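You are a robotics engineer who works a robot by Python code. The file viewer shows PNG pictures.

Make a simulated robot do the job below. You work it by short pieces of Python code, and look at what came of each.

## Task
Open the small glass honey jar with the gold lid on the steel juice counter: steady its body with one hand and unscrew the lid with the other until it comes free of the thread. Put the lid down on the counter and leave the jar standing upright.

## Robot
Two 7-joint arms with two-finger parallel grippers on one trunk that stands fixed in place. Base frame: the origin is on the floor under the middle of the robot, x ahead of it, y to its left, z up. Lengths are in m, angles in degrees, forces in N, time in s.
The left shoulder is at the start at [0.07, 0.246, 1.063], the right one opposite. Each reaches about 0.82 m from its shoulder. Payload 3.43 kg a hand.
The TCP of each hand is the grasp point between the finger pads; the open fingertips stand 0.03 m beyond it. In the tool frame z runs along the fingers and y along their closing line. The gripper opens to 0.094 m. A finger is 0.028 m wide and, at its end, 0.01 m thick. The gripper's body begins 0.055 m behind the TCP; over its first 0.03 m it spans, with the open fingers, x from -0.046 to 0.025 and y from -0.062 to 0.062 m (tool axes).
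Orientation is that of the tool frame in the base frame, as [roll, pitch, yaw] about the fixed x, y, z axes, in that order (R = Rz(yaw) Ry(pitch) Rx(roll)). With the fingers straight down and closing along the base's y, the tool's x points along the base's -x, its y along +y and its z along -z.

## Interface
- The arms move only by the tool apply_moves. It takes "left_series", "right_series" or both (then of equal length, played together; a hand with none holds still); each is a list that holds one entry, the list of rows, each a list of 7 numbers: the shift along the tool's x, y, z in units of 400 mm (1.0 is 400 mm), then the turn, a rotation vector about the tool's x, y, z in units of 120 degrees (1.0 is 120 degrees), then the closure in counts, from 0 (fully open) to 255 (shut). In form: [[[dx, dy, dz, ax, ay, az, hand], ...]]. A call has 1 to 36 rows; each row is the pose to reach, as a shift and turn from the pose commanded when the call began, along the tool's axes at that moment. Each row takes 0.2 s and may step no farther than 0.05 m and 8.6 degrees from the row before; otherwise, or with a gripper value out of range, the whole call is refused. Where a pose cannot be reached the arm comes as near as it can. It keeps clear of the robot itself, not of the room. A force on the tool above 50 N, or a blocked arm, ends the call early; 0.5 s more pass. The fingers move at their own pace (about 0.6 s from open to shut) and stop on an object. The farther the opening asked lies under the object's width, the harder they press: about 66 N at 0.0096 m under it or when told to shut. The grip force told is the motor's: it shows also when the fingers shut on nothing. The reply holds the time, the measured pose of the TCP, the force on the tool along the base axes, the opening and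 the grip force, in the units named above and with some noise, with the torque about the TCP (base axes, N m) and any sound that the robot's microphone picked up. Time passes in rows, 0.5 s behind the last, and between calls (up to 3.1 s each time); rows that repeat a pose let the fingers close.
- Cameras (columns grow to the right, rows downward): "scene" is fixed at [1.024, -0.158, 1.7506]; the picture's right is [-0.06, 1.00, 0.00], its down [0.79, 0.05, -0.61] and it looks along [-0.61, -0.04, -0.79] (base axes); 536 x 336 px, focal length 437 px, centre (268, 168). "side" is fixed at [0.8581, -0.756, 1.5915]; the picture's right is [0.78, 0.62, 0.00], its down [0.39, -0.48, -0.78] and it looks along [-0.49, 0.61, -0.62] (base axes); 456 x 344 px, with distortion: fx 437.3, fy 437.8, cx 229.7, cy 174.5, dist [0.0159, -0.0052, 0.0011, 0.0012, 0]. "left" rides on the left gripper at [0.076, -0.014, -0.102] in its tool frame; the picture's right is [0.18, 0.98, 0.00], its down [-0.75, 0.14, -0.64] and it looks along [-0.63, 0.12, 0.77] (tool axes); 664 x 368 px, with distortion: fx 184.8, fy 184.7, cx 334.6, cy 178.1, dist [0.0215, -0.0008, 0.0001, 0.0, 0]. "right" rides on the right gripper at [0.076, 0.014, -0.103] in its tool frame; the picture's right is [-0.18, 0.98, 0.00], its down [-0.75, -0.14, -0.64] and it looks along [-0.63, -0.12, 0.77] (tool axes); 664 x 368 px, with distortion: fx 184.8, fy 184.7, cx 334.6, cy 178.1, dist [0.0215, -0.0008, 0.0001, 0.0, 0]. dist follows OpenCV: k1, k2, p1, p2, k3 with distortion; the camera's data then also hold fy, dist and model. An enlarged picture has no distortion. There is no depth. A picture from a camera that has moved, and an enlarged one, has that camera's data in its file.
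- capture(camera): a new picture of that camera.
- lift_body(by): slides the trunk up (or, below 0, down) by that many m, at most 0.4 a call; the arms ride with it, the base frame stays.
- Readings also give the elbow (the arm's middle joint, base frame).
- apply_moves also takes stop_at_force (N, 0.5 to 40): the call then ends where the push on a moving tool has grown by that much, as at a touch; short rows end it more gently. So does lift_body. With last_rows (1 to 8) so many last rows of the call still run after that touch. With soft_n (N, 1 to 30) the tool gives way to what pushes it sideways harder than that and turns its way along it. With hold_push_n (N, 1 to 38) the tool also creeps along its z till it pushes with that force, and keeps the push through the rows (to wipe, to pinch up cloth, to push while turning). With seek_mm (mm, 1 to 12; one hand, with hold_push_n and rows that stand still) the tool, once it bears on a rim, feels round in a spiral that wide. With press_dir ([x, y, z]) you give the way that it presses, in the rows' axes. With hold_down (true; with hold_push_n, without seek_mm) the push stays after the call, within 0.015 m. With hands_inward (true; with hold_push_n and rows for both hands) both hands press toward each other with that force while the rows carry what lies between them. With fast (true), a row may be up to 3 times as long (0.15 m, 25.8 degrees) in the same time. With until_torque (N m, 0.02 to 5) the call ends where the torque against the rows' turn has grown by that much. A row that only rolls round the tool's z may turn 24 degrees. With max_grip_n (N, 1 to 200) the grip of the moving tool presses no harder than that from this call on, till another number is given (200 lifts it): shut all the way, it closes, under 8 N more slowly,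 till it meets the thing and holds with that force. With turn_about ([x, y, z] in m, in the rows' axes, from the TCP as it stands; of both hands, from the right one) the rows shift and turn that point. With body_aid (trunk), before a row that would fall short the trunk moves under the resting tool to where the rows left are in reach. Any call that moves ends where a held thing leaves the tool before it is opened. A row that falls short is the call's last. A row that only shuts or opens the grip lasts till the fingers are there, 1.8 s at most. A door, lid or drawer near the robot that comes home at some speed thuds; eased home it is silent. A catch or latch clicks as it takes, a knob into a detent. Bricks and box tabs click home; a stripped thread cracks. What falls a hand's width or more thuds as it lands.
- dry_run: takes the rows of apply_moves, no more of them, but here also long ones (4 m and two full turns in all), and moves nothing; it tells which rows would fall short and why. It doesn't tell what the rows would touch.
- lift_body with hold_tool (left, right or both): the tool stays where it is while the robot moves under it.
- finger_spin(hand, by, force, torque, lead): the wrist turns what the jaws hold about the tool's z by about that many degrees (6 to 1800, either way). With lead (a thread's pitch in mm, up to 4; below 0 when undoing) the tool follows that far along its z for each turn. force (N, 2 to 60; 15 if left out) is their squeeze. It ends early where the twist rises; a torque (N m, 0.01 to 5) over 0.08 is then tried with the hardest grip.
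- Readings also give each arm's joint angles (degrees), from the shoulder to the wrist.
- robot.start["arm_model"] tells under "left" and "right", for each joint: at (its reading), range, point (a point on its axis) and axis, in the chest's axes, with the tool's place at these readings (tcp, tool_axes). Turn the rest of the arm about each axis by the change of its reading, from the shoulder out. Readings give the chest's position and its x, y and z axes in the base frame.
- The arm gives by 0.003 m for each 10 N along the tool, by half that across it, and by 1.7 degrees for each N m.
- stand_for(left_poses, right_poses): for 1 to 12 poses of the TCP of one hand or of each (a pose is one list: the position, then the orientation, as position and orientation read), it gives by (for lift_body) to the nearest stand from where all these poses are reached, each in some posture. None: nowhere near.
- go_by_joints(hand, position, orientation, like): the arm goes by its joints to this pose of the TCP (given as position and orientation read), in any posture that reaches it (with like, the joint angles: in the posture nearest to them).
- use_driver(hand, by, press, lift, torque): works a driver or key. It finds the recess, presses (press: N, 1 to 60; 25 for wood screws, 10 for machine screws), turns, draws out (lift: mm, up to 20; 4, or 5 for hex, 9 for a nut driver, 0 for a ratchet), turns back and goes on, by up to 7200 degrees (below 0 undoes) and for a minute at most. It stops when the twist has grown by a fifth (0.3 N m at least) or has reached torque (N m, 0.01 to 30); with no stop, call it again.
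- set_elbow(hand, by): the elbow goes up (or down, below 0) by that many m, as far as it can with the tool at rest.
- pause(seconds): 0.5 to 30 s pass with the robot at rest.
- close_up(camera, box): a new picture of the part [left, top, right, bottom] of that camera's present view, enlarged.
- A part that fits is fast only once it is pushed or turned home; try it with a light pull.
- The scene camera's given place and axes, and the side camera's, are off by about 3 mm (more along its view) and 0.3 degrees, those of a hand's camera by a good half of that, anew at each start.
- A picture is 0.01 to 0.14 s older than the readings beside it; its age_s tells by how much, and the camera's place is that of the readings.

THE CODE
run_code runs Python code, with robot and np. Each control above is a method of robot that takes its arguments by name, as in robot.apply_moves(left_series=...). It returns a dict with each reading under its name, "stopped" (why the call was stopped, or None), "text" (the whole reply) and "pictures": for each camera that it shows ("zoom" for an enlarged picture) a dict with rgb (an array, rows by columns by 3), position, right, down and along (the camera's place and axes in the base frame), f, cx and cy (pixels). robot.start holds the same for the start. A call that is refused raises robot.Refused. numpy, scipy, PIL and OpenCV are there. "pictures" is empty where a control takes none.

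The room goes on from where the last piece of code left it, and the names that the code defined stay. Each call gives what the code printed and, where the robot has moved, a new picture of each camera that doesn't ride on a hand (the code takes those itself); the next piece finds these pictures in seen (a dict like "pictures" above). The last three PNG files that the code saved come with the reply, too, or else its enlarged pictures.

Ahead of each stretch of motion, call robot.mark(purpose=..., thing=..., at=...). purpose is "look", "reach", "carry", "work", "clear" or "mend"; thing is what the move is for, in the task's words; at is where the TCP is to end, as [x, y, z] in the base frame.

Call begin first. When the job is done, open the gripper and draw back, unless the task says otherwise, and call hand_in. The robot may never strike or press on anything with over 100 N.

Request:
begin()

```text
The code runs in /workdir/runs/start0.
t: 0.0
left_position: [0.4888, 0.019, 1.2671]
left_orientation: [-180.0, 0.1, 179.9]
left_wrist_force: [-0.3, -0.7, 0.8]
left_torque: [-0.02, 0.0, 0.01]
left_width: 0.0941
left_gripper_force: 0.1
left_joint angles: [146.7, -11.4, 39.8, 30.4, 53.1, -156.7, 100.5]
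left_elbow: [0.2436, 0.1678, 1.2845]
right_position: [0.3758, -0.4289, 1.2816]
right_orientation: [-179.9, 0.0, 179.9]
right_wrist_force: [-0.1, -0.7, 0.3]
right_torque: [-0.01, 0.0, 0.01]
right_width: 0.094
right_gripper_force: 0.1
right_joint angles: [169.6, -8.6, -47.7, 71.2, 66.0, -137.2, 9.4]
right_elbow: [0.1418, -0.2242, 1.3441]
trunk travel left (down, up): [-0.643, 0.197]
chest position: [-0.0002, -0.0012, 1.0616]
chest axes: [[1.0, -0.0004, -0.0001], [0.0004, 1.0, 0.0001], [0.0001, -0.0001, 1.0]]
at 0 s; pictures: scene, side
```

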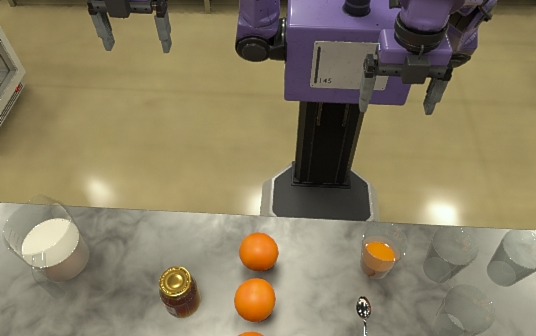

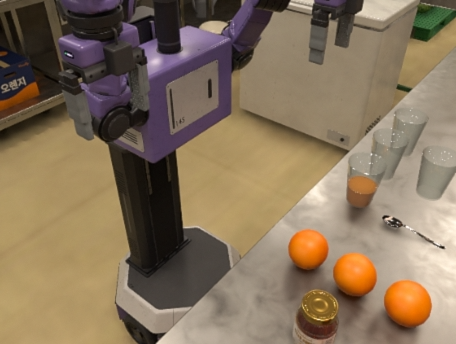

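```python
import json
from PIL import Image
s=robot.start
print(s.keys())
print(s['arm_model'])
for k,v in s['pictures'].items():
    print(k,{a:b for a,b in v.items() if a!='rgb'})
def save(p,n,scale=1):
    im=Image.fromarray(np.asarray(p['rgb']).astype(np.uint8))
    if scale!=1: im=im.resize((int(im.width*scale),int(im.height*scale)),Image.LANCZOS)
    im.save(n)
z1=robot.close_up(camera='scene',box=[135,250,225,330])['pictures']['zoom']
z2=robot.close_up(camera='side',box=[275,270,365,344])['pictures']['zoom']
print({a:b for a,b in z1.items() if a!='rgb'},z1['rgb'].shape)
print({a:b for a,b in z2.items() if a!='rgb'},z2['rgb'].shape)
save(z1,'z1.png');save(z2,'z2.png')
```

```text
dict_keys(['stopped', 'text', 't', 'left_position', 'left_orientation', 'left_wrist_force', 'left_torque', 'left_width', 'left_gripper_force', 'left_joint angles', 'left_elbow', 'right_position', 'right_orientation', 'right_wrist_force', 'right_torque', 'right_width', 'right_gripper_force', 'right_joint angles', 'right_elbow', 'trunk travel left (down, up)', 'chest position', 'chest axes', 'pictures', 'arm_model'])
{'left': {'at': [146.71, -11.4, 39.83, 30.41, 53.08, -156.72, 100.46], 'range': [[-66.0, 170.0], [-23.0, 147.0], [-147.0, 147.0], [2.0, 144.0], [-164.0, 164.0], [-164.0, 164.0], [-172.0, 172.0]], 'point': [[0.0699, 0.1772, 0.0001], [0.0699, 0.2464, 0.0], [0.1166, 0.2292, 0.0712], [0.2426, 0.1706, 0.2217], [0.3167, 0.1314, 0.2945], [0.4882, 0.0204, 0.3946], [0.4882, 0.0203, 0.3396]], 'axis': [[0.0, -1.0, 0.0001], [-0.8359, 0.0001, 0.5488], [-0.538, 0.1976, -0.8195], [0.6188, 0.7527, -0.2247], [-0.7537, 0.4883, -0.4398], [-0.8521, 0.1584, 0.4989], [-0.0015, 0.0001, 1.0]], 'slides': [False, False, False, False, False, False, False], 'tcp': [0.4884, 0.0203, 0.2046], 'tool_axes': [[-1.0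, 0.0013, -0.0015], [0.0013, 1.0, -0.0001], [0.0015, -0.0001, -1.0]]}, 'right': {'at': [169.6, -8.57, -47.71, 71.23, 65.96, -137.2, 9.41], 'range': [[-66.0, 170.0], [-23.0, 147.0], [-147.0, 147.0], [2.0, 144.0], [-164.0, 164.0], [-164.0, 164.0], [-172.0, 172.0]], 'point': [[0.0699, -0.1769, 0.0001], [0.0699, -0.2461, 0.0001], [0.0854, -0.2332, 0.0846], [0.1417, -0.2247, 0.2813], [0.2155, -0.2825, 0.341], [0.3753, -0.4291, 0.4094], [0.3753, -0.4292, 0.3544]], 'axis': [[0.0, -1.0, 0.0001], [0.9836, 0.0, -0.1804], [0.1784, 0.1492, 0.9726], [0.7096, 0.6653, -0.2322], [0.7028, -0.6446, 0.3007], [0.1411, -0.8549, -0.4992], [-0.0001, -0.0012, -1.0]], 'slides': [False, False, False, False, False, False, False], 'tcp': [0.3753, -0.4293, 0.2194], 'tool_axes': [[-1.0, 0.0005, 0.0001], [0.0005, 1.0, -0.0012], [-0.0001, -0.0012, -1.0]]}}
scene {'position': array([ 1.024 , -0.158 ,  1.7506]), 'right': array([-0.0591,  0.9983,  0.    ]), 'down': array([ 0.7889,  0.0467, -0.6128]), 'along': array([-0.6117, -0.0362, -0.7903]), 'f': 437.0, 'cx': 268.0, 'cy': 168.0, 'age_s': 0.111}
right {'position': array([ 0.2993, -0.4149,  1.3834]), 'right': array([ 1.834e-01,  9.830e-01, -8.000e-04]), 'down': array([ 0.7544, -0.1402,  0.6412]), 'along': array([ 0.6303, -0.1182, -0.7674]), 'f': 184.8, 'cx': 334.6, 'cy': 178.1, 'fy': 184.7, 'dist': array([ 0.0215, -0.0008,  0.0001,  0.    ,  0.    ]), 'model': 'radial', 'age_s': 0.125}
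left {'position': array([0.4128, 0.0047, 1.3702]), 'right': array([-0.1829,  0.9831, -0.0011]), 'down': array([0.7524, 0.1407, 0.6435]), 'along': array([ 0.6328,  0.1168, -0.7655]), 'f': 184.8, 'cx': 334.6, 'cy': 178.1, 'fy': 184.7, 'dist': array([ 0.0215, -0.0008,  0.0001,  0.    ,  0.    ]), 'model': 'radial', 'age_s': 0.101}
side {'position': array([ 0.8581, -0.756 ,  1.5915]), 'right': array([0.7822, 0.623 , 0.    ]), 'down': array([ 0.3862, -0.4848, -0.7848]), 'along': array([-0.4889,  0.6138, -0.6198]), 'f': 437.3, 'cx': 229.7, 'cy': 174.5, 'fy': 437.8, 'dist': array([ 0.0159, -0.0052,  0.0011,  0.0012,  0.    ]), 'model': 'radial', 'age_s': 0.118}
{'position': array([ 1.024 , -0.158 ,  1.7506]), 'right': array([-0.0591,  0.9983,  0.    ]), 'down': array([ 0.7889,  0.0467, -0.6128]), 'along': array([-0.6117, -0.0362, -0.7903]), 'f': 1835.4, 'cx': 637.6, 'cy': -344.4, 'age_s': 0.111} (336, 536, 3)
{'position': array([ 0.8581, -0.756 ,  1.5915]), 'right': array([0.7822, 0.623 , 0.    ]), 'down': array([ 0.3862, -0.4848, -0.7848]), 'along': array([-0.4889,  0.6138, -0.6198]), 'f': 2059.3, 'cx': -195.6, 'cy': -447.5, 'age_s': 0.118} (347, 456, 3)
at 0 s; pictures: z1.png, z2.png
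```

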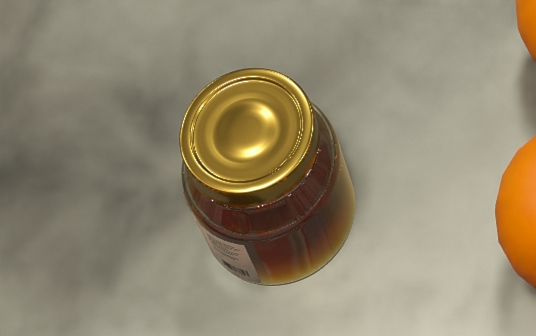

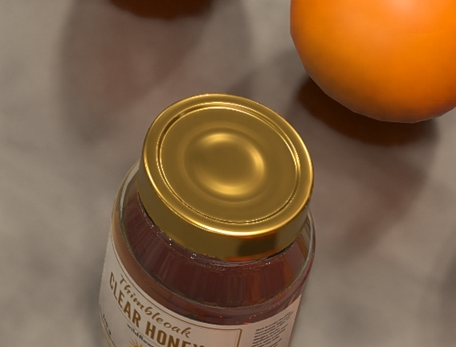

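```python
pl=robot.capture(camera='left')['pictures']['left']
pr=robot.capture(camera='right')['pictures']['right']
for p in (pl,pr): print({a:b for a,b in p.items() if a!='rgb'})
save(pl,'l.png',2);save(pr,'r.png',2);save(s['pictures']['scene'],'sc.png',2.5)
```

```text
{'position': array([0.4128, 0.0047, 1.3702]), 'right': array([-0.1829,  0.9831, -0.0011]), 'down': array([0.7524, 0.1407, 0.6435]), 'along': array([ 0.6328,  0.1168, -0.7655]), 'f': 184.8, 'cx': 334.6, 'cy': 178.1, 'fy': 184.7, 'dist': array([ 0.0215, -0.0008,  0.0001,  0.    ,  0.    ]), 'model': 'radial', 'age_s': 0.101}
{'position': array([ 0.2993, -0.4149,  1.3834]), 'right': array([ 1.834e-01,  9.830e-01, -8.000e-04]), 'down': array([ 0.7544, -0.1402,  0.6412]), 'along': array([ 0.6303, -0.1182, -0.7674]), 'f': 184.8, 'cx': 334.6, 'cy': 178.1, 'fy': 184.7, 'dist': array([ 0.0215, -0.0008,  0.0001,  0.    ,  0.    ]), 'model': 'radial', 'age_s': 0.125}
at 0 s; pictures: l.png, r.png, sc.png
```

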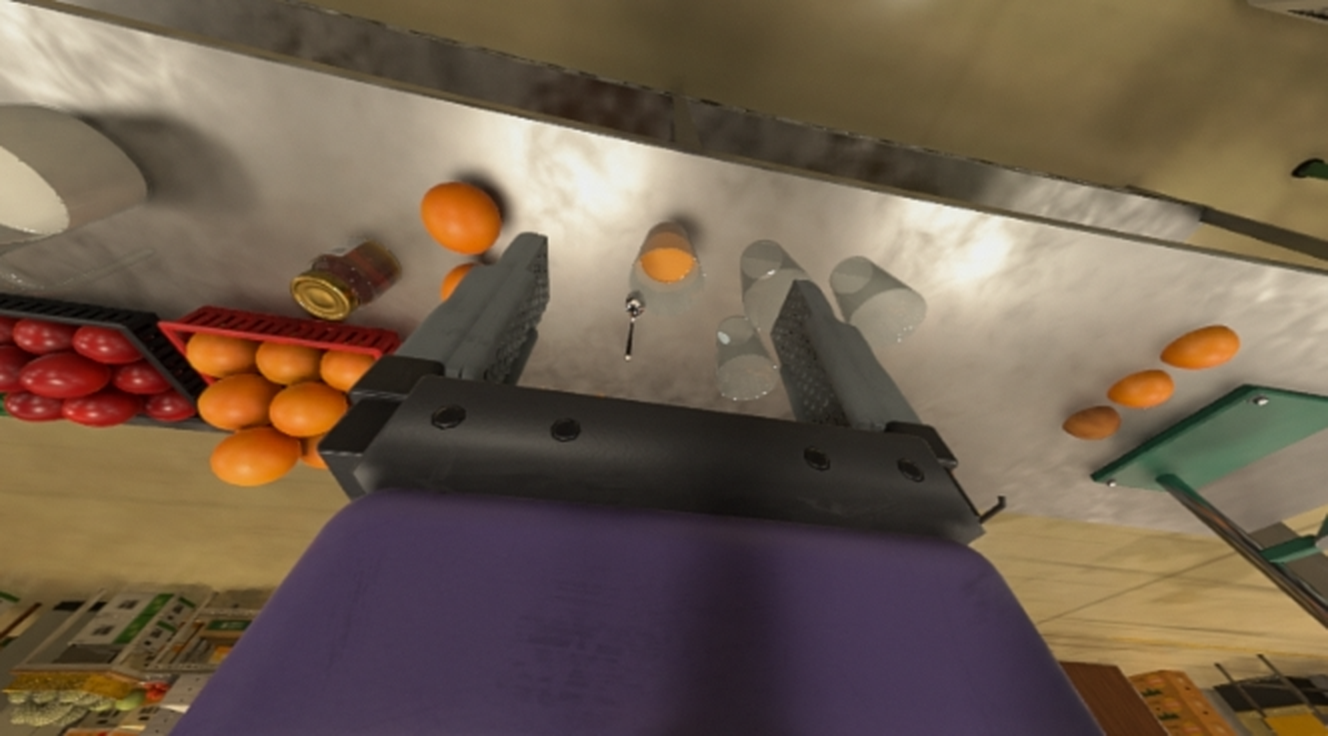

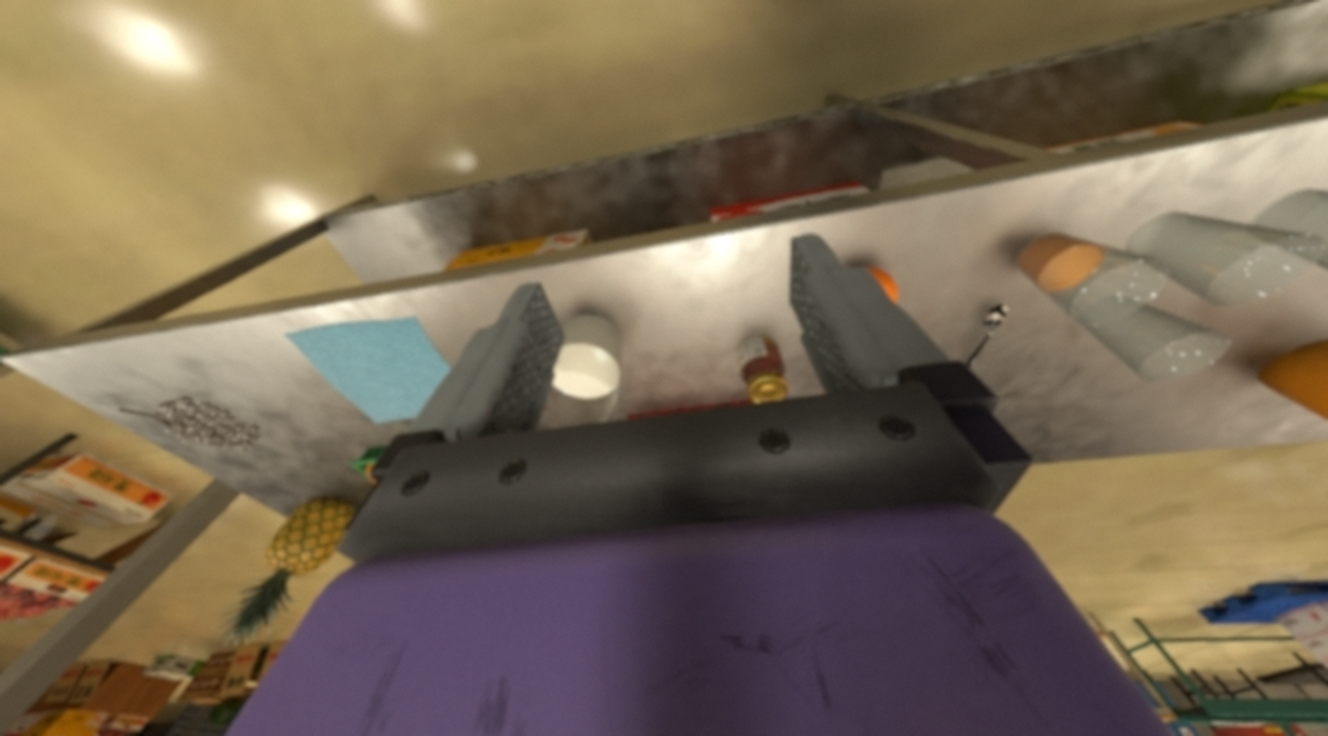

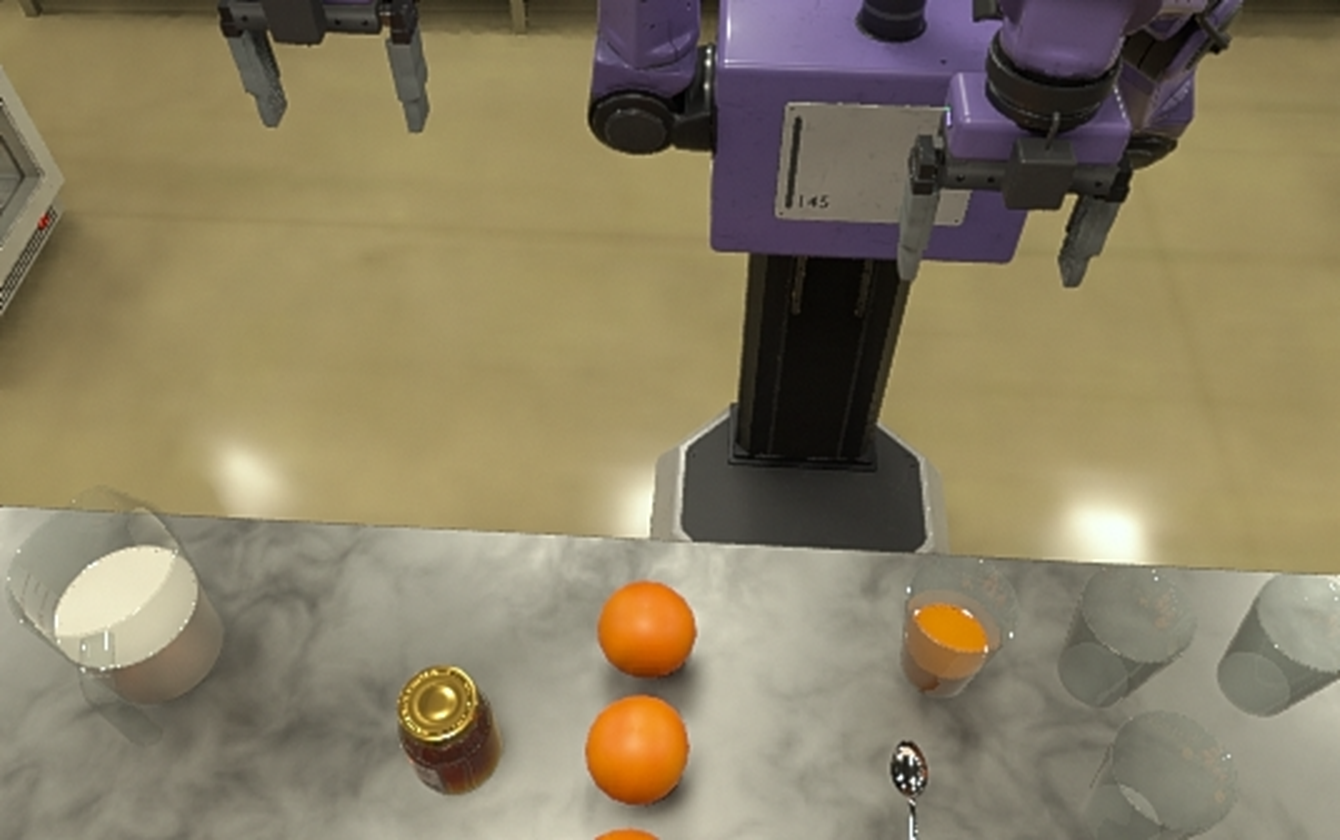

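```python
import cv2
def ray(p,u,v):
    fx=p['f'];fy=p.get('fy',fx)
    if 'dist' in p and p['dist'] is not None:
        K=np.array([[fx,0,p['cx']],[0,fy,p['cy']],[0,0,1.]])
        x,y=cv2.undistortPoints(np.array([[[u,v]]],float),K,np.array(p['dist'],float))[0,0]
    else: x=(u-p['cx'])/fx;y=(v-p['cy'])/fy
    d=np.array(p['along'])+x*np.array(p['right'])+y*np.array(p['down'])
    return np.array(p['position']),d/np.linalg.norm(d)
def proj(p,P):
    P=np.atleast_2d(P)-np.array(p['position'])
    z=P@np.array(p['along']);x=P@np.array(p['right'])/z;y=P@np.array(p['down'])/z
    if 'dist' in p and p['dist'] is not None:
        k1,k2,p1,p2,k3=p['dist'];r2=x*x+y*y
        g=1+k1*r2+k2*r2*r2+k3*r2**3
        x,y=x*g+2*p1*x*y+p2*(r2+2*x*x),y*g+p1*(r2+2*y*y)+2*p2*x*y
    return np.stack([p['cx']+p['f']*x,p['cy']+p.get('fy',p['f'])*y],1)
def tri(rs):
    A=np.zeros((3,3));b=np.zeros(3)
    for o,d in rs:
        M=np.eye(3)-np.outer(d,d);A+=M;b+=M@o
    P=np.linalg.solve(A,b)
    return P,[round(float(np.linalg.norm(np.cross(P-o,d))),4) for o,d in rs]
def onz(p,u,v,z):
    o,d=ray(p,u,v);return o+d*(z-o[2])/d[2]
sc=s['pictures']['scene'];sd=s['pictures']['side']
np.set_printoptions(precision=4,suppress=True)
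print('lid',tri([ray(z1,246,130),ray(z2,227,165)]))
print('lid4',tri([ray(z1,246,130),ray(z2,227,165),ray(pl,321/2,298/2),ray(pr,768/2,390/2)]))
print('or1',tri([ray(sc,258.7,251.7),ray(sd,308,249.5),ray(pl,461/2,218/2)]))
print('or2',tri([ray(sc,255,300),ray(sd,354.5,274.5)]))
z3=robot.close_up(camera='left',box=[120,105,230,175])['pictures']['zoom']
z4=robot.close_up(camera='right',box=[330,150,440,215])['pictures']['zoom']
z5=robot.close_up(camera='left',box=[0,40,300,260])['pictures']['zoom']
save(z3,'z3.png',1.5);save(z4,'z4.png',1.5);save(z5,'z5.png',2)
print(z3['rgb'].shape,z4['rgb'].shape,z5['rgb'].shape)
```

```text
lid (array([ 0.7119, -0.3447,  1.0036]), [0.0009, 0.0009])
lid4 (array([ 0.7088, -0.3441,  0.9983]), [0.0026, 0.0031, 0.0019, 0.0024])
or1 (array([ 0.6116, -0.2018,  0.9383]), [0.0012, 0.0023, 0.0031])
or2 (array([ 0.7136, -0.2009,  0.9396]), [0.0013, 0.0013])
(370, 664, 3) (370, 664, 3) (370, 664, 3)
at 0 s; pictures: z3.png, z4.png, z5.png
```

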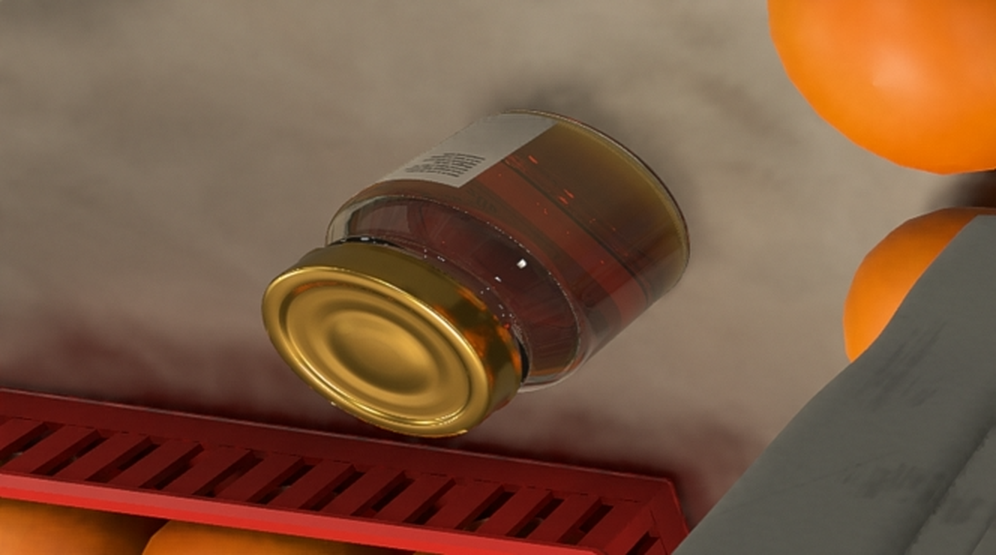

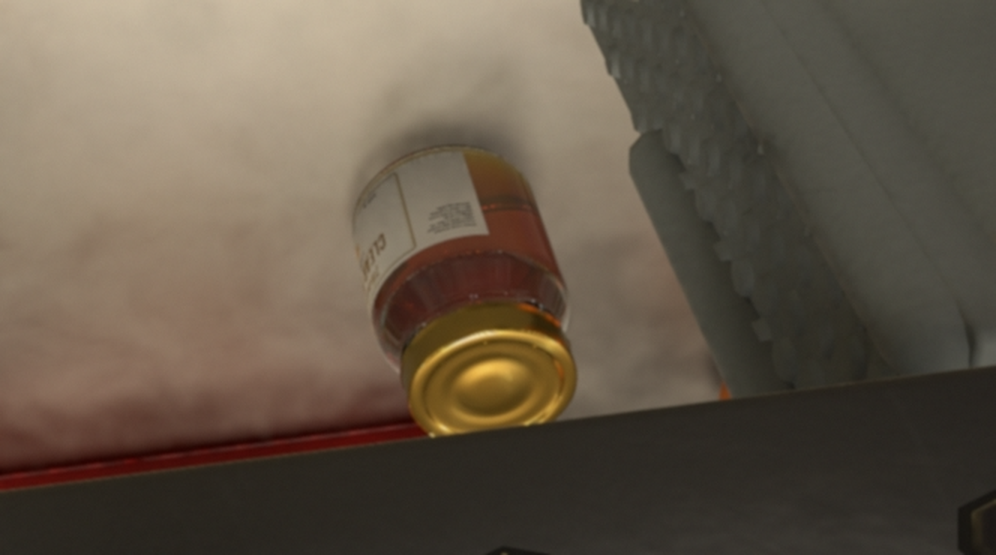

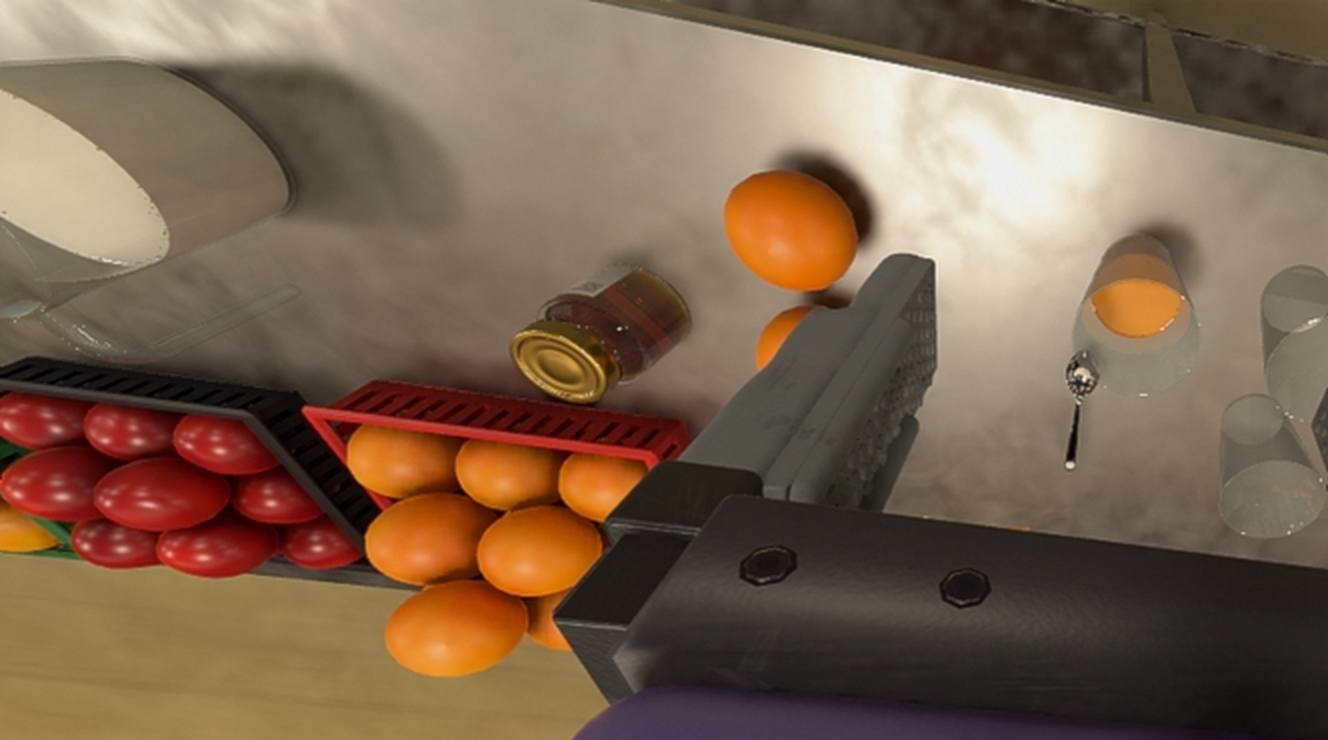

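```python
from scipy.optimize import least_squares
print('lid4',tri([ray(z1,246,130),ray(z2,227,165),ray(z3,376/1.5,350/1.5),ray(z4,493/1.5,387/1.5)]))
print('lid hand',tri([ray(z3,376/1.5,350/1.5),ray(z4,493/1.5,387/1.5)]))
def circ(pts):
    pts=np.array(pts)[:,:2]
    r=least_squares(lambda q:np.linalg.norm(pts-q[:2],axis=1)-q[2],[*pts.mean(0),.03]);return r.x,np.abs(r.fun).max()
lidp={'z1':(z1,1,[(180,140),(186,108),(205,84),(235,70),(260,68),(290,79),(309,102),(314,125),(305,158),(280,183),(245,193),(210,186),(188,165)]),
'z2':(z2,1,[(143,155),(152,122),(178,101),(213,94),(255,102),(290,125),(310,158),(312,185),(298,216),(270,233),(235,237),(195,227),(160,199)]),
'z3':(z3,1.5,[(262,305),(275,277),(310,266),(370,277),(430,307),(475,350),(493,390),(480,423),(440,437),(390,431),(330,404),(285,362)]),
'z4':(z4,1.5,[(409,395),(420,362),(455,338),(500,330),(545,337),(572,360),(577,382),(566,410),(428,432)])}
for z in (0.995,1.0,1.005):
  for k,(p,sc_,pts) in lidp.items():
    print(z,k,circ([onz(p,u/sc_,v/sc_,z) for u,v in pts]))
basep={'z1':(z1,1,[(355,205),(350,232),(335,257),(310,276),(280,285),(255,284)]),
'z3':(z3,1.5,[(490,114),(520,110),(560,116),(610,138),(655,175),(682,215),(690,250),(683,275)]),
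'z4':(z4,1.5,[(353,215),(365,185),(395,160),(430,147),(465,145),(500,155),(525,178)])}
for z in (0.895,0.9,0.905):
  for k,(p,sc_,pts) in basep.items():
    print('base',z,k,circ([onz(p,u/sc_,v/sc_,z) for u,v in pts]))
for z in (0.89,0.9,0.91):
    print('edge',z,onz(sc,0,202.5,z),onz(sc,535,229.5,z),onz(sd,157,343,z),onz(sd,455,50,z),onz(pl,200,45,z),onz(pr,350,118,z))
zj=robot.close_up(camera='scene',box=[0,180,130,310])['pictures']['zoom'];save(zj,'zj.png',2)
zj2=robot.close_up(camera='right',box=[240,130,400,220])['pictures']['zoom'];save(zj2,'zj2.png',1.5)
zj3=robot.close_up(camera='left',box=[0,40,110,170])['pictures']['zoom'];save(zj3,'zj3.png',1.5)
```

```text
lid4 (array([ 0.7089, -0.3443,  0.999 ]), [0.0026, 0.0029, 0.0026, 0.0022])
lid hand (array([ 0.7046, -0.3437,  1.0014]), [0.0006, 0.0006])
0.995 z1 (array([ 0.7088, -0.3465,  0.029 ]), np.float64(0.0009002852827631885))
0.995 z2 (array([ 0.7086, -0.3376,  0.0286]), np.float64(0.000182144988948741))
0.995 z3 (array([ 0.7125, -0.3502,  0.0293]), np.float64(0.0006666856345391887))
0.995 z4 (array([ 0.7118, -0.343 ,  0.0291]), np.float64(0.0008907099605058623))
1.0 z1 (array([ 0.7109, -0.3453,  0.0288]), np.float64(0.0008943278626192437))
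1.0 z2 (array([ 0.7098, -0.3411,  0.0284]), np.float64(0.00018061820784114058))
1.0 z3 (array([ 0.7085, -0.3455,  0.0289]), np.float64(0.0006578012310420843))
1.0 z4 (array([ 0.7065, -0.3439,  0.0287]), np.float64(0.0008792435604216345))
1.005 z1 (array([ 0.713 , -0.344 ,  0.0286]), np.float64(0.0008883704425629302))
1.005 z2 (array([ 0.7111, -0.3446,  0.0281]), np.float64(0.00017909142673690898))
1.005 z3 (array([ 0.7045, -0.3407,  0.0285]), np.float64(0.0006489168275863287))
1.005 z4 (array([ 0.7012, -0.3448,  0.0283]), np.float64(0.0008677771602528667))
base 0.895 z1 (array([ 0.7075, -0.3473,  0.0352]), np.float64(0.00016472153237399173))
base 0.895 z3 (array([ 0.7156, -0.3538,  0.0359]), np.float64(0.0002022426023123372))
base 0.895 z4 (array([ 0.715 , -0.3428,  0.0353]), np.float64(0.0003226735463527086))
base 0.9 z1 (array([ 0.7093, -0.3462,  0.035 ]), np.float64(0.0001637589241503326))
base 0.9 z3 (array([ 0.7125, -0.35  ,  0.0355]), np.float64(0.00020011462863055857))
base 0.9 z4 (array([ 0.7108, -0.3435,  0.0349]), np.float64(0.0003193701725883874))
base 0.905 z1 (array([ 0.7112, -0.3451,  0.0348]), np.float64(0.00016279631593628385))
base 0.905 z3 (array([ 0.7093, -0.3463,  0.0351]), np.float64(0.00019798665509759145))
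base 0.905 z4 (array([ 0.7065, -0.3443,  0.0346]), np.float64(0.00031606679884049055))
edge 0.89 [ 0.4974 -0.8196  0.89  ] [0.497  0.4118 0.89  ] [ 0.4996 -0.5088  0.89  ] [0.5091 1.1323 0.89  ] [ 0.5042 -0.2648  0.89  ] [ 0.5019 -0.4103  0.89  ]
edge 0.9 [ 0.5035 -0.8119  0.9   ] [0.5031 0.4051 0.9   ] [ 0.5047 -0.5123  0.9   ] [0.5141 1.1054 0.9   ] [ 0.5023 -0.2591  0.9   ] [ 0.4978 -0.4104  0.9   ]
edge 0.91 [ 0.5097 -0.8042  0.91  ] [0.5092 0.3985 0.91  ] [ 0.5098 -0.5158  0.91  ] [0.519  1.0785 0.91  ] [ 0.5004 -0.2535  0.91  ] [ 0.4937 -0.4105  0.91  ]
at 0 s; pictures: zj.png, zj2.png, zj3.png
```

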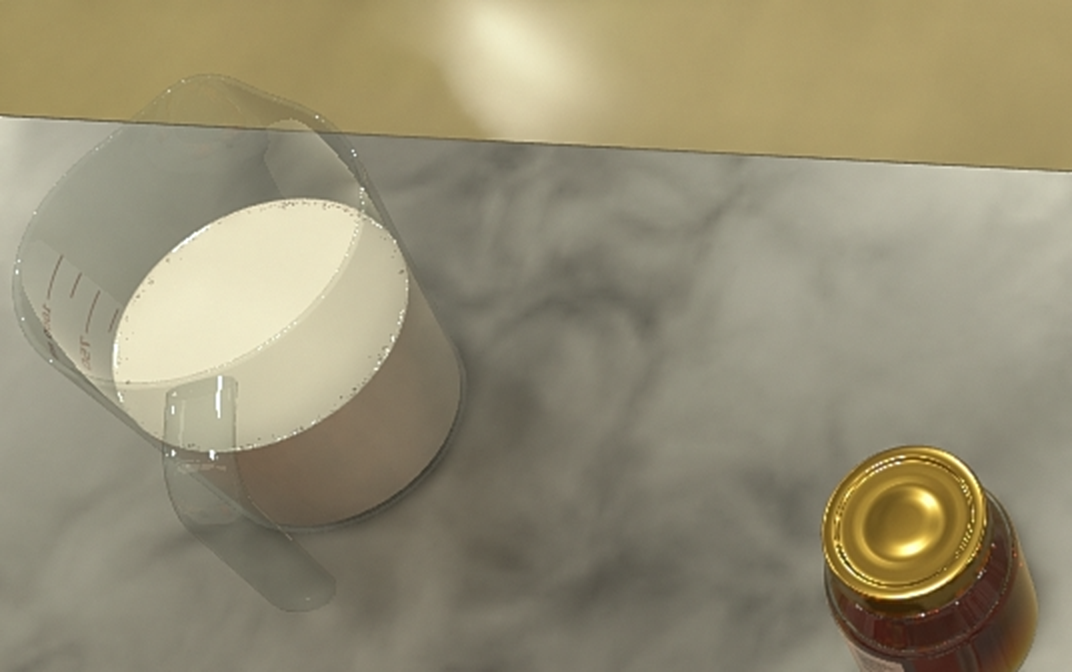

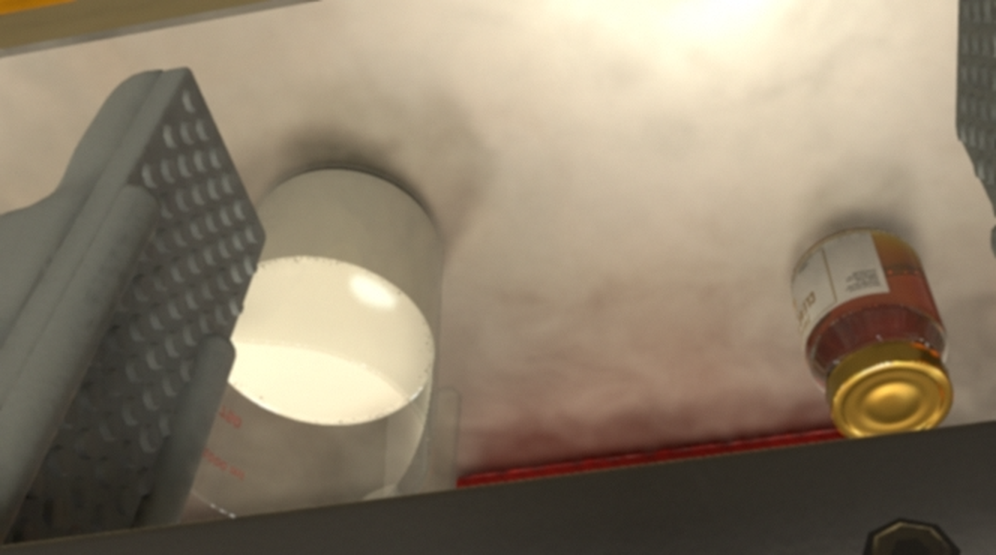

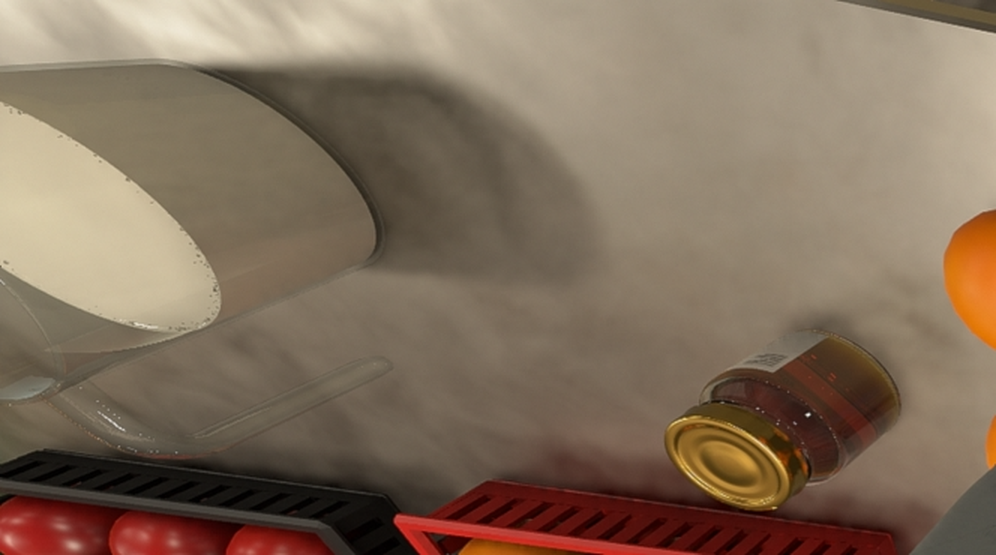

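```python
g1=robot.close_up(camera='side',box=[20,0,200,150])['pictures']['zoom'];save(g1,'g1.png',2.5)
g2=robot.close_up(camera='scene',box=[330,0,500,125])['pictures']['zoom'];save(g2,'g2.png',2)
g3=robot.close_up(camera='side',box=[285,0,385,75])['pictures']['zoom'];save(g3,'g3.png',2)
```

```text
at 0 s; pictures: g1.png, g2.png, g3.png
```

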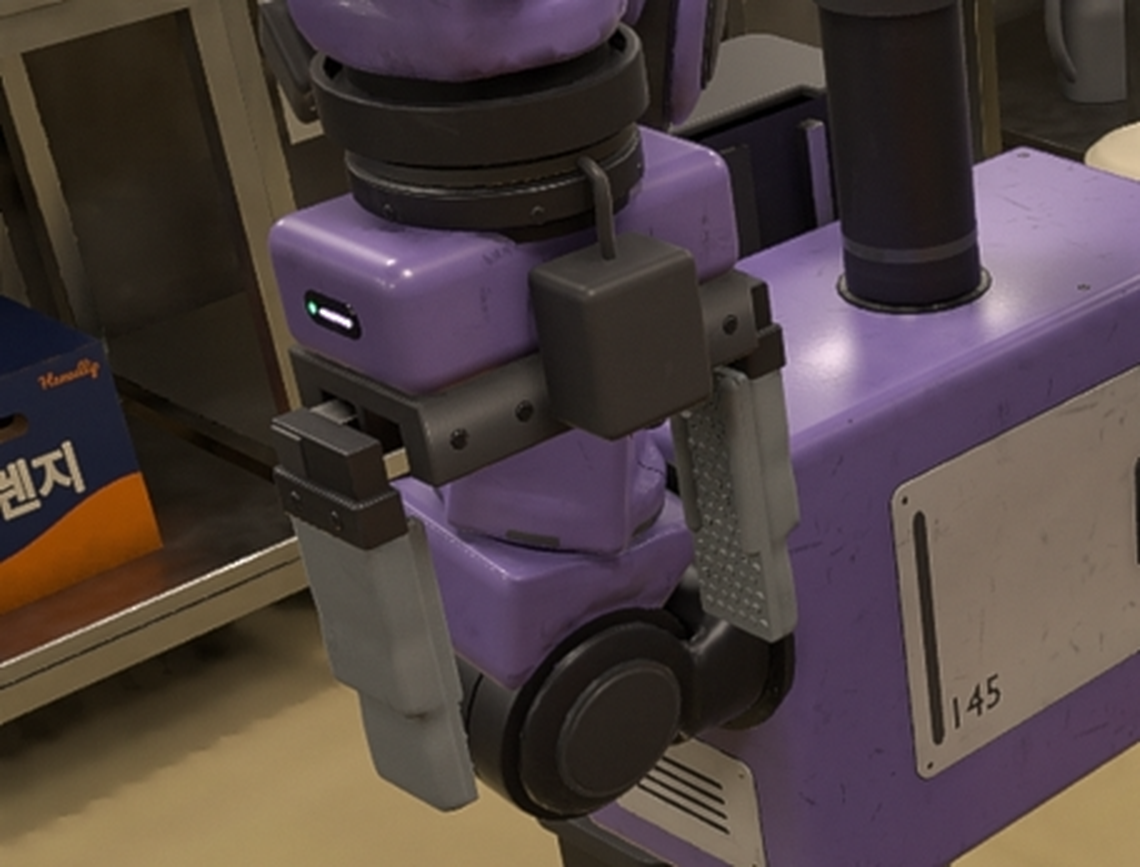

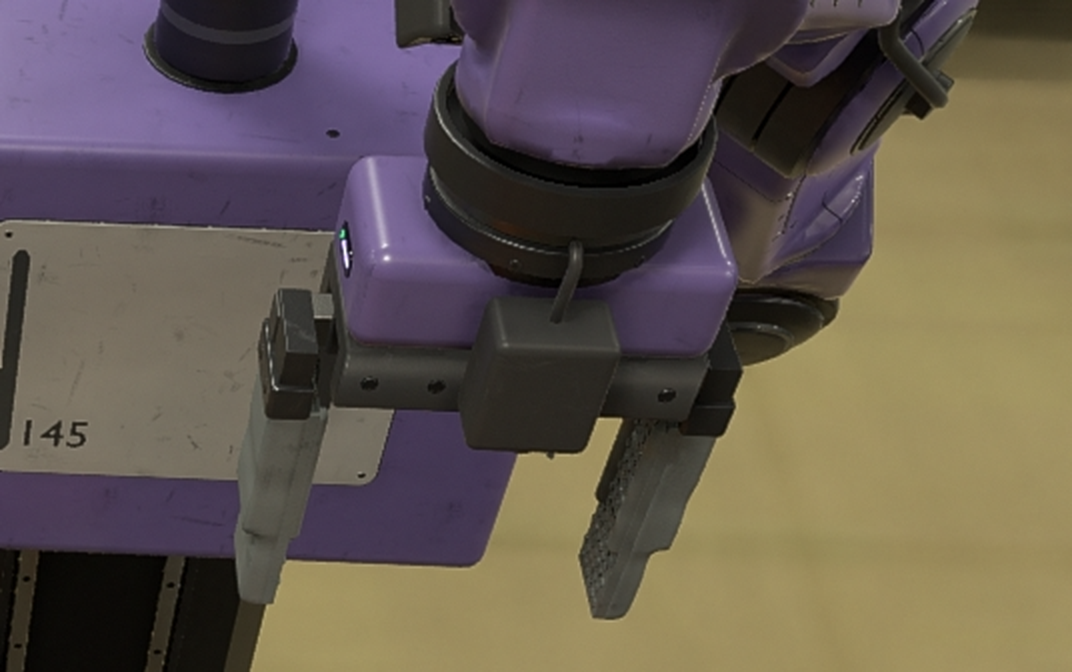

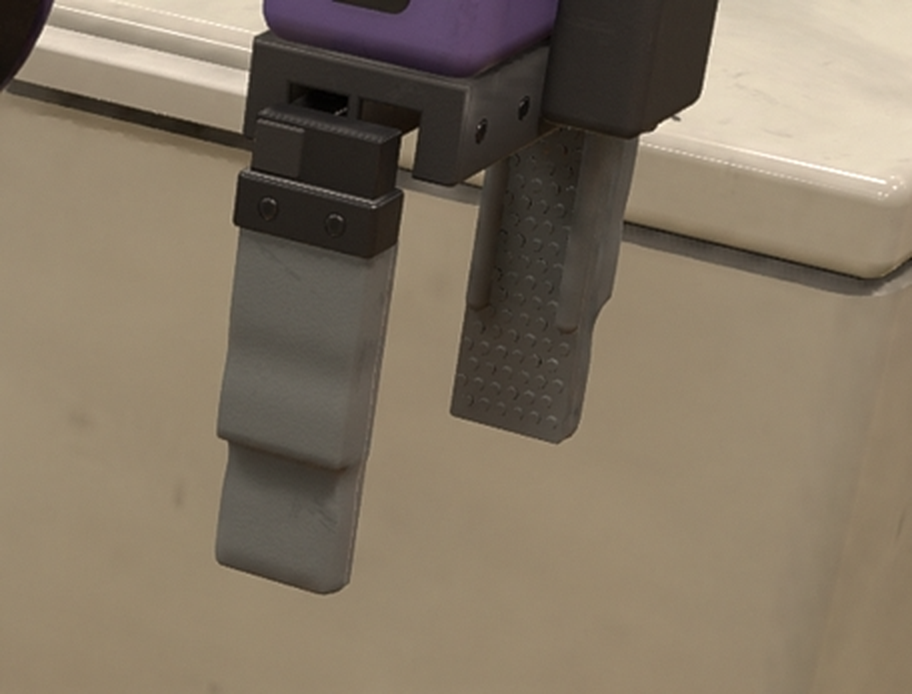

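```python
from scipy.spatial.transform import Rotation as Ro, Slerp
AM=s['arm_model']
CH=np.array(s['chest position'])
def fk(h,q,ch=None,pts=False):
    m=AM[h];R=np.eye(3);t=np.zeros(3);P=[]
    for i in range(7):
        a=np.array(m['axis'][i]);a=a/np.linalg.norm(a);p=np.array(m['point'][i])
        P.append(R@p+t)
        Ri=Ro.from_rotvec(a*np.radians(q[i]-m['at'][i])).as_matrix()
        t=R@(p-Ri@p)+t;R=R@Ri
    c=CH if ch is None else ch
    tcp=R@np.array(m['tcp'])+t+c
    Rt=R@np.array(m['tool_axes']).T
    if pts: return tcp,Rt,np.array(P)+c
    return tcp,Rt
for h in AM: print(fk(h,AM[h]['at'],pts=True))
for e in (2,10,20,30,45,60,90):
    q=list(AM['left']['at']);q[3]=e
    P=fk('left',q,pts=True)[2];print(e,np.linalg.norm(P[5]-P[1]))
print(proj(g1,pr['position'])*2.5)
def Rside(yaw,tilt,up=True):
    y,t=np.radians([yaw,tilt])
    z=np.array([np.cos(y)*np.cos(t),np.sin(y)*np.cos(t),-np.sin(t)])
    x=np.array([np.cos(y)*np.sin(t),np.sin(y)*np.sin(t),np.cos(t)])*(1 if up else -1)
    return np.stack([x,np.cross(z,x),z],1)
def Rdown(yaw): return Ro.from_euler('xyz',[180,0,yaw],degrees=True).as_matrix()
def eul(R): return list(map(float,Ro.from_matrix(R).as_euler('xyz',degrees=True)))
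print(robot.stand_for(right_poses=[[0.709,-0.344,1.02,180,0,180]])['text'])
print(robot.stand_for(left_poses=[[0.709,-0.344,1.02,180,0,180]])['text'])
print(robot.stand_for(left_poses=[[0.70,-0.335,0.95]+eul(Rside(-43,10))])['text'])
print(robot.stand_for(right_poses=[[0.709,-0.344,0.95]+eul(Rside(0,12))])['text'])
for x,y in [(0.55,-0.05),(0.57,-0.07),(0.59,-0.07),(0.6,-0.06),(0.62,-0.06),(0.5,-0.05)]:
    print(x,y,robot.stand_for(left_poses=[[x,y,1.02,180,0,180],[x,y,0.935,180,0,180]],right_poses=[[x,y,0.95]+eul(Rside(35,12))])['text'])
zg=robot.close_up(camera='scene',box=[230,200,430,336])['pictures']['zoom'];save(zg,'zg.png',2)
zg2=robot.close_up(camera='side',box=[270,120,456,290])['pictures']['zoom'];save(zg2,'zg2.png',2)
```

```text
(array([0.4882, 0.0191, 1.2662]), array([[-1.    ,  0.0013,  0.0015],
       [ 0.0013,  1.    , -0.0001],
       [-0.0015, -0.0001, -1.    ]]), array([[0.0697, 0.176 , 1.0617],
       [0.0697, 0.2452, 1.0616],
       [0.1164, 0.228 , 1.1328],
       [0.2424, 0.1694, 1.2833],
       [0.3165, 0.1302, 1.3561],
       [0.488 , 0.0192, 1.4562],
       [0.488 , 0.0191, 1.4012]]))
(array([ 0.3751, -0.4305,  1.281 ]), array([[-1.    ,  0.0005, -0.0001],
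       [ 0.0005,  1.    , -0.0012],
       [ 0.0001, -0.0012, -1.    ]]), array([[ 0.0697, -0.1781,  1.0617],
       [ 0.0697, -0.2473,  1.0617],
       [ 0.0852, -0.2344,  1.1462],
       [ 0.1415, -0.2259,  1.3429],
       [ 0.2153, -0.2837,  1.4026],
       [ 0.3751, -0.4303,  1.471 ],
       [ 0.3751, -0.4304,  1.416 ]]))
2 0.6250096526843153
10 0.626869167585535
20 0.6249210778894768
30 0.6182415491026624
45 0.5994737112279872
60 0.5705115805523959
90 0.48420045153268104
[[331.8296 105.9651]]
by: None
by: None
by: None
by: 0.0
0.55 -0.05 by: 0.1
0.57 -0.07 by: 0.1
0.59 -0.07 by: None
0.6 -0.06 by: None
0.62 -0.06 by: None
0.5 -0.05 by: 0.1
at 0 s; pictures: scene, side, zg.png, zg2.png
```

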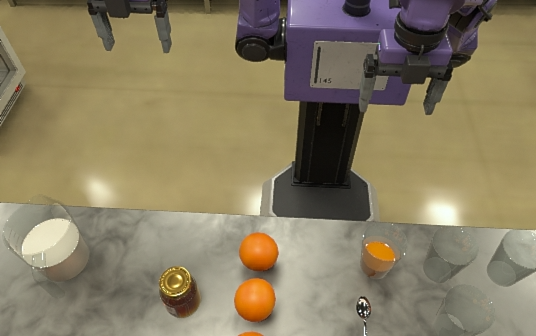

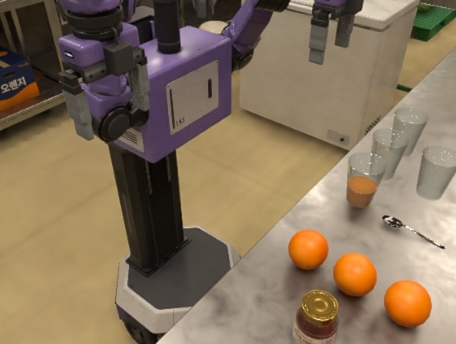

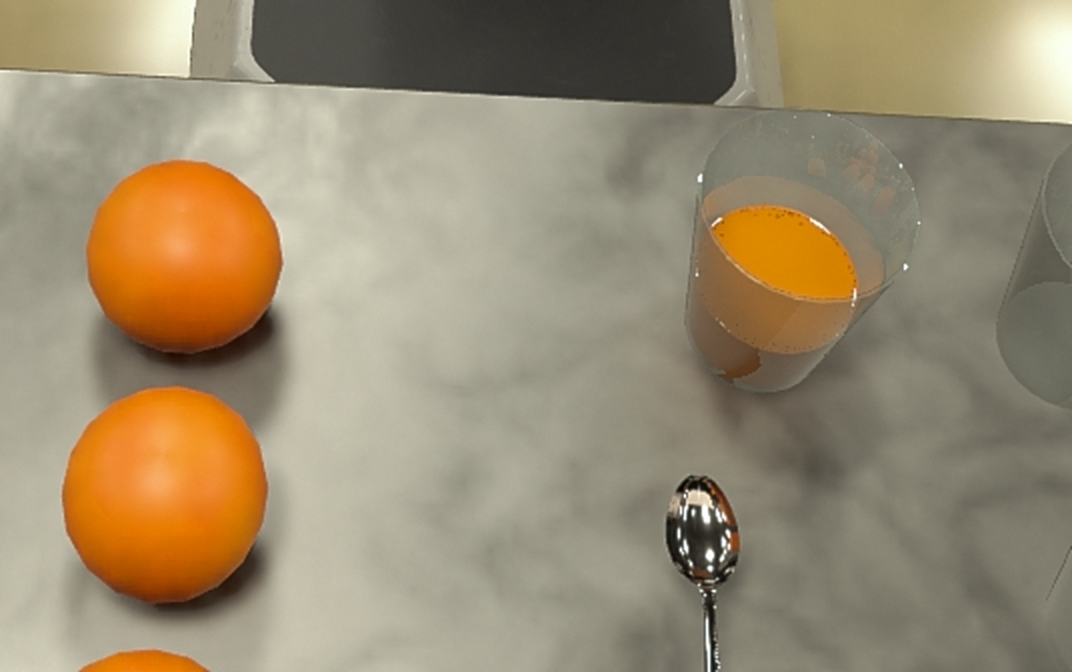

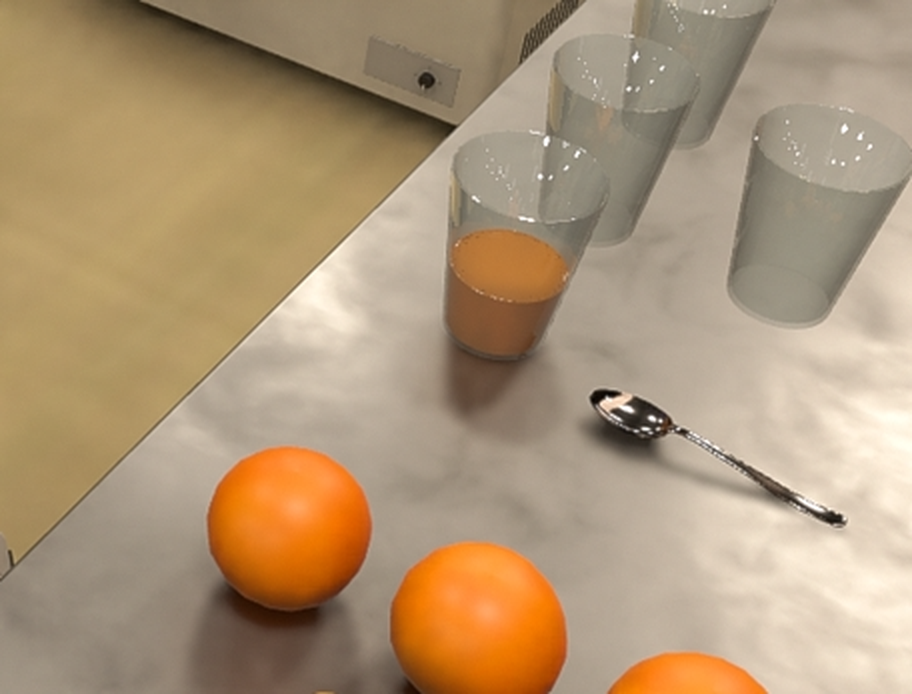

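```python
print('glass rim',tri([ray(zg,810/2,205/2),ray(zg2,530/2,177/2)]))
zr=tri([ray(zg,810/2,205/2),ray(zg2,530/2,177/2)])[0][2]
print(circ([onz(zg,u/2,v/2,zr) for u,v in [(700,180),(740,125),(800,110),(880,143),(919,222),(900,272),(830,300),(750,275)]]))
print('glass base',circ([onz(zg,u/2,v/2,.902) for u,v in [(686,320),(700,360),(730,384),(770,392),(800,383)]]))
print('jug base',circ([onz(zj,u/2,v/2,.902) for u,v in [(465,380),(455,435),(420,482),(370,515),(310,530),(270,524)]]))
for z in (1.04,1.06,1.08): print('jug rim',z,circ([onz(zj,u/2,v/2,z) for u,v in [(14,280),(50,360),(130,385),(250,355),(340,265),(362,180),(35,210)]]))
print('orange r',19.5/437*np.linalg.norm(np.array([0.6116,-0.2018,0.9383])-sc['position']))
def swivel(h,q,ch):
    P=fk(h,q,ch,True)[2];S,E,W=P[1],P[3],P[5]
    n=(W-S)/np.linalg.norm(W-S);u=np.array([0,0,1.])-n[2]*n;u/=np.linalg.norm(u)
    o=np.cross(n,u)*(1 if h=='right' else -1)
    return np.degrees(np.arctan2((E-S)@o,(E-S)@u))
def ik(h,p,R,q0,ch,sw=None,w=1e-4):
    rg=np.array(AM[h]['range'])
    q0=np.clip(q0,rg[:,0]+.01,rg[:,1]-.01)
    def f(q):
        t,Rt=fk(h,q,ch)
        e=[t-p,0.3*Ro.from_matrix(Rt@R.T).as_rotvec(),w*np.radians(q-q0)]
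        if sw is not None: e.append([0.02*np.radians((swivel(h,q,ch)-sw+180)%360-180)])
        return np.concatenate(e)
    r=least_squares(f,q0,bounds=(rg[:,0],rg[:,1]),max_nfev=60)
    return r.x,np.linalg.norm(r.fun[:6])
def axes(h,q):
    m=AM[h];R=np.eye(3);A=[]
    for i in range(7):
        a=np.array(m['axis'][i]);a=a/np.linalg.norm(a);A.append(R@a)
        R=R@Ro.from_rotvec(a*np.radians(q[i]-m['at'][i])).as_matrix()
    return np.array(A)
ch2=CH+[0,0,0.11]
rng=np.random.default_rng(0)
np.set_printoptions(precision=2,suppress=True,linewidth=160)
for name,p,R in [('pick',[0.704,-0.344,0.948],Rside(0,10)),('work',[0.561,-0.068,0.948],Rside(35,10))]:
  for sw in (10,45,80,120,160):
    sols=[]
    for k in range(6):
        rg=np.array(AM['right']['range']);q0=rng.uniform(rg[:,0],rg[:,1]);q0[:4]=[100-sw*.5,50,-60+sw*.5,90]
        q,e=ik('right',np.array(p),R,q0,ch2,sw)
        if e<1e-3 and abs(swivel('right',q,ch2)-sw)<3 and not any(np.abs(q-x).max()<8 for x in sols): sols.append(q)
    for q in sols: print(name,sw,q.round(0),'elbow',fk('right',q,ch2,True)[2][3],'bulge',-axes('right',q)[5])
print(swivel('right',AM['right']['at'],CH),swivel('left',AM['left']['at'],CH))
```

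```text
glass rim (array([0.613 , 0.0412, 1.0094]), [0.0004, 0.0004])
(array([0.6123, 0.041 , 0.0412]), np.float64(0.0007827945582212087))
glass base (array([0.6139, 0.0405, 0.029 ]), np.float64(0.00013352911622923486))
jug base (array([ 0.6386, -0.6079,  0.0492]), np.float64(0.00016637708235822668))
jug rim 1.04 (array([ 0.6345, -0.6138,  0.0601]), np.float64(0.000776188553959993))
jug rim 1.06 (array([ 0.6454, -0.601 ,  0.0584]), np.float64(0.0007543425493058767))
jug rim 1.08 (array([ 0.6564, -0.5882,  0.0567]), np.float64(0.0007324965444160739))
orange r 0.040697596774718695
pick 10 [115.  18.   2.  87. -34.  60. 163.] elbow [ 0.33 -0.34  1.26] bulge [-0.45  0.83  0.33]
pick 45 [107.  43.  30.  87. -39.  50. 138.] elbow [ 0.29 -0.43  1.21] bulge [-0.39  0.64  0.66]
pick 80 [ 74.  58.  80.  87. -37.  38. 109.] elbow [ 0.24 -0.48  1.12] bulge [-0.35  0.28  0.89]
pick 80 [ 74.  58.  80.  87. 163. -38. -52.] elbow [ 0.24 -0.48  1.12] bulge [-0.61 -0.53 -0.58]
pick 120 [ 30.  46. 144.  87. -18.  27.  59.] elbow [ 0.2  -0.44  1.  ] bulge [-0.36 -0.44  0.82]
work 45 [111.  28.  31. 113. 160. -62. -13.] elbow [ 0.32 -0.37  1.24] bulge [ 0.05 -0.99 -0.11]
work 45 [111.  28.  31. 113. -53.  62. 133.] elbow [ 0.32 -0.37  1.24] bulge [-0.66  0.27  0.71]
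work 80 [ 82.  49.  66. 113. -47.  42. 108.] elbow [ 0.28 -0.45  1.13] bulge [-0.44  0.02  0.9 ]
work 80 [ 82.  49.  66. 113. 155. -42. -50.] elbow [ 0.28 -0.45  1.13] bulge [-0.18 -0.8  -0.57]
work 120 [ 30.  45. 125. 113. -15.  27.  52.] elbow [ 0.19 -0.43  0.99] bulge [-0.   -0.65  0.76]
-20.682388370959586 16.945998561690388
at 0 s; pictures: none, as the robot has not moved
```

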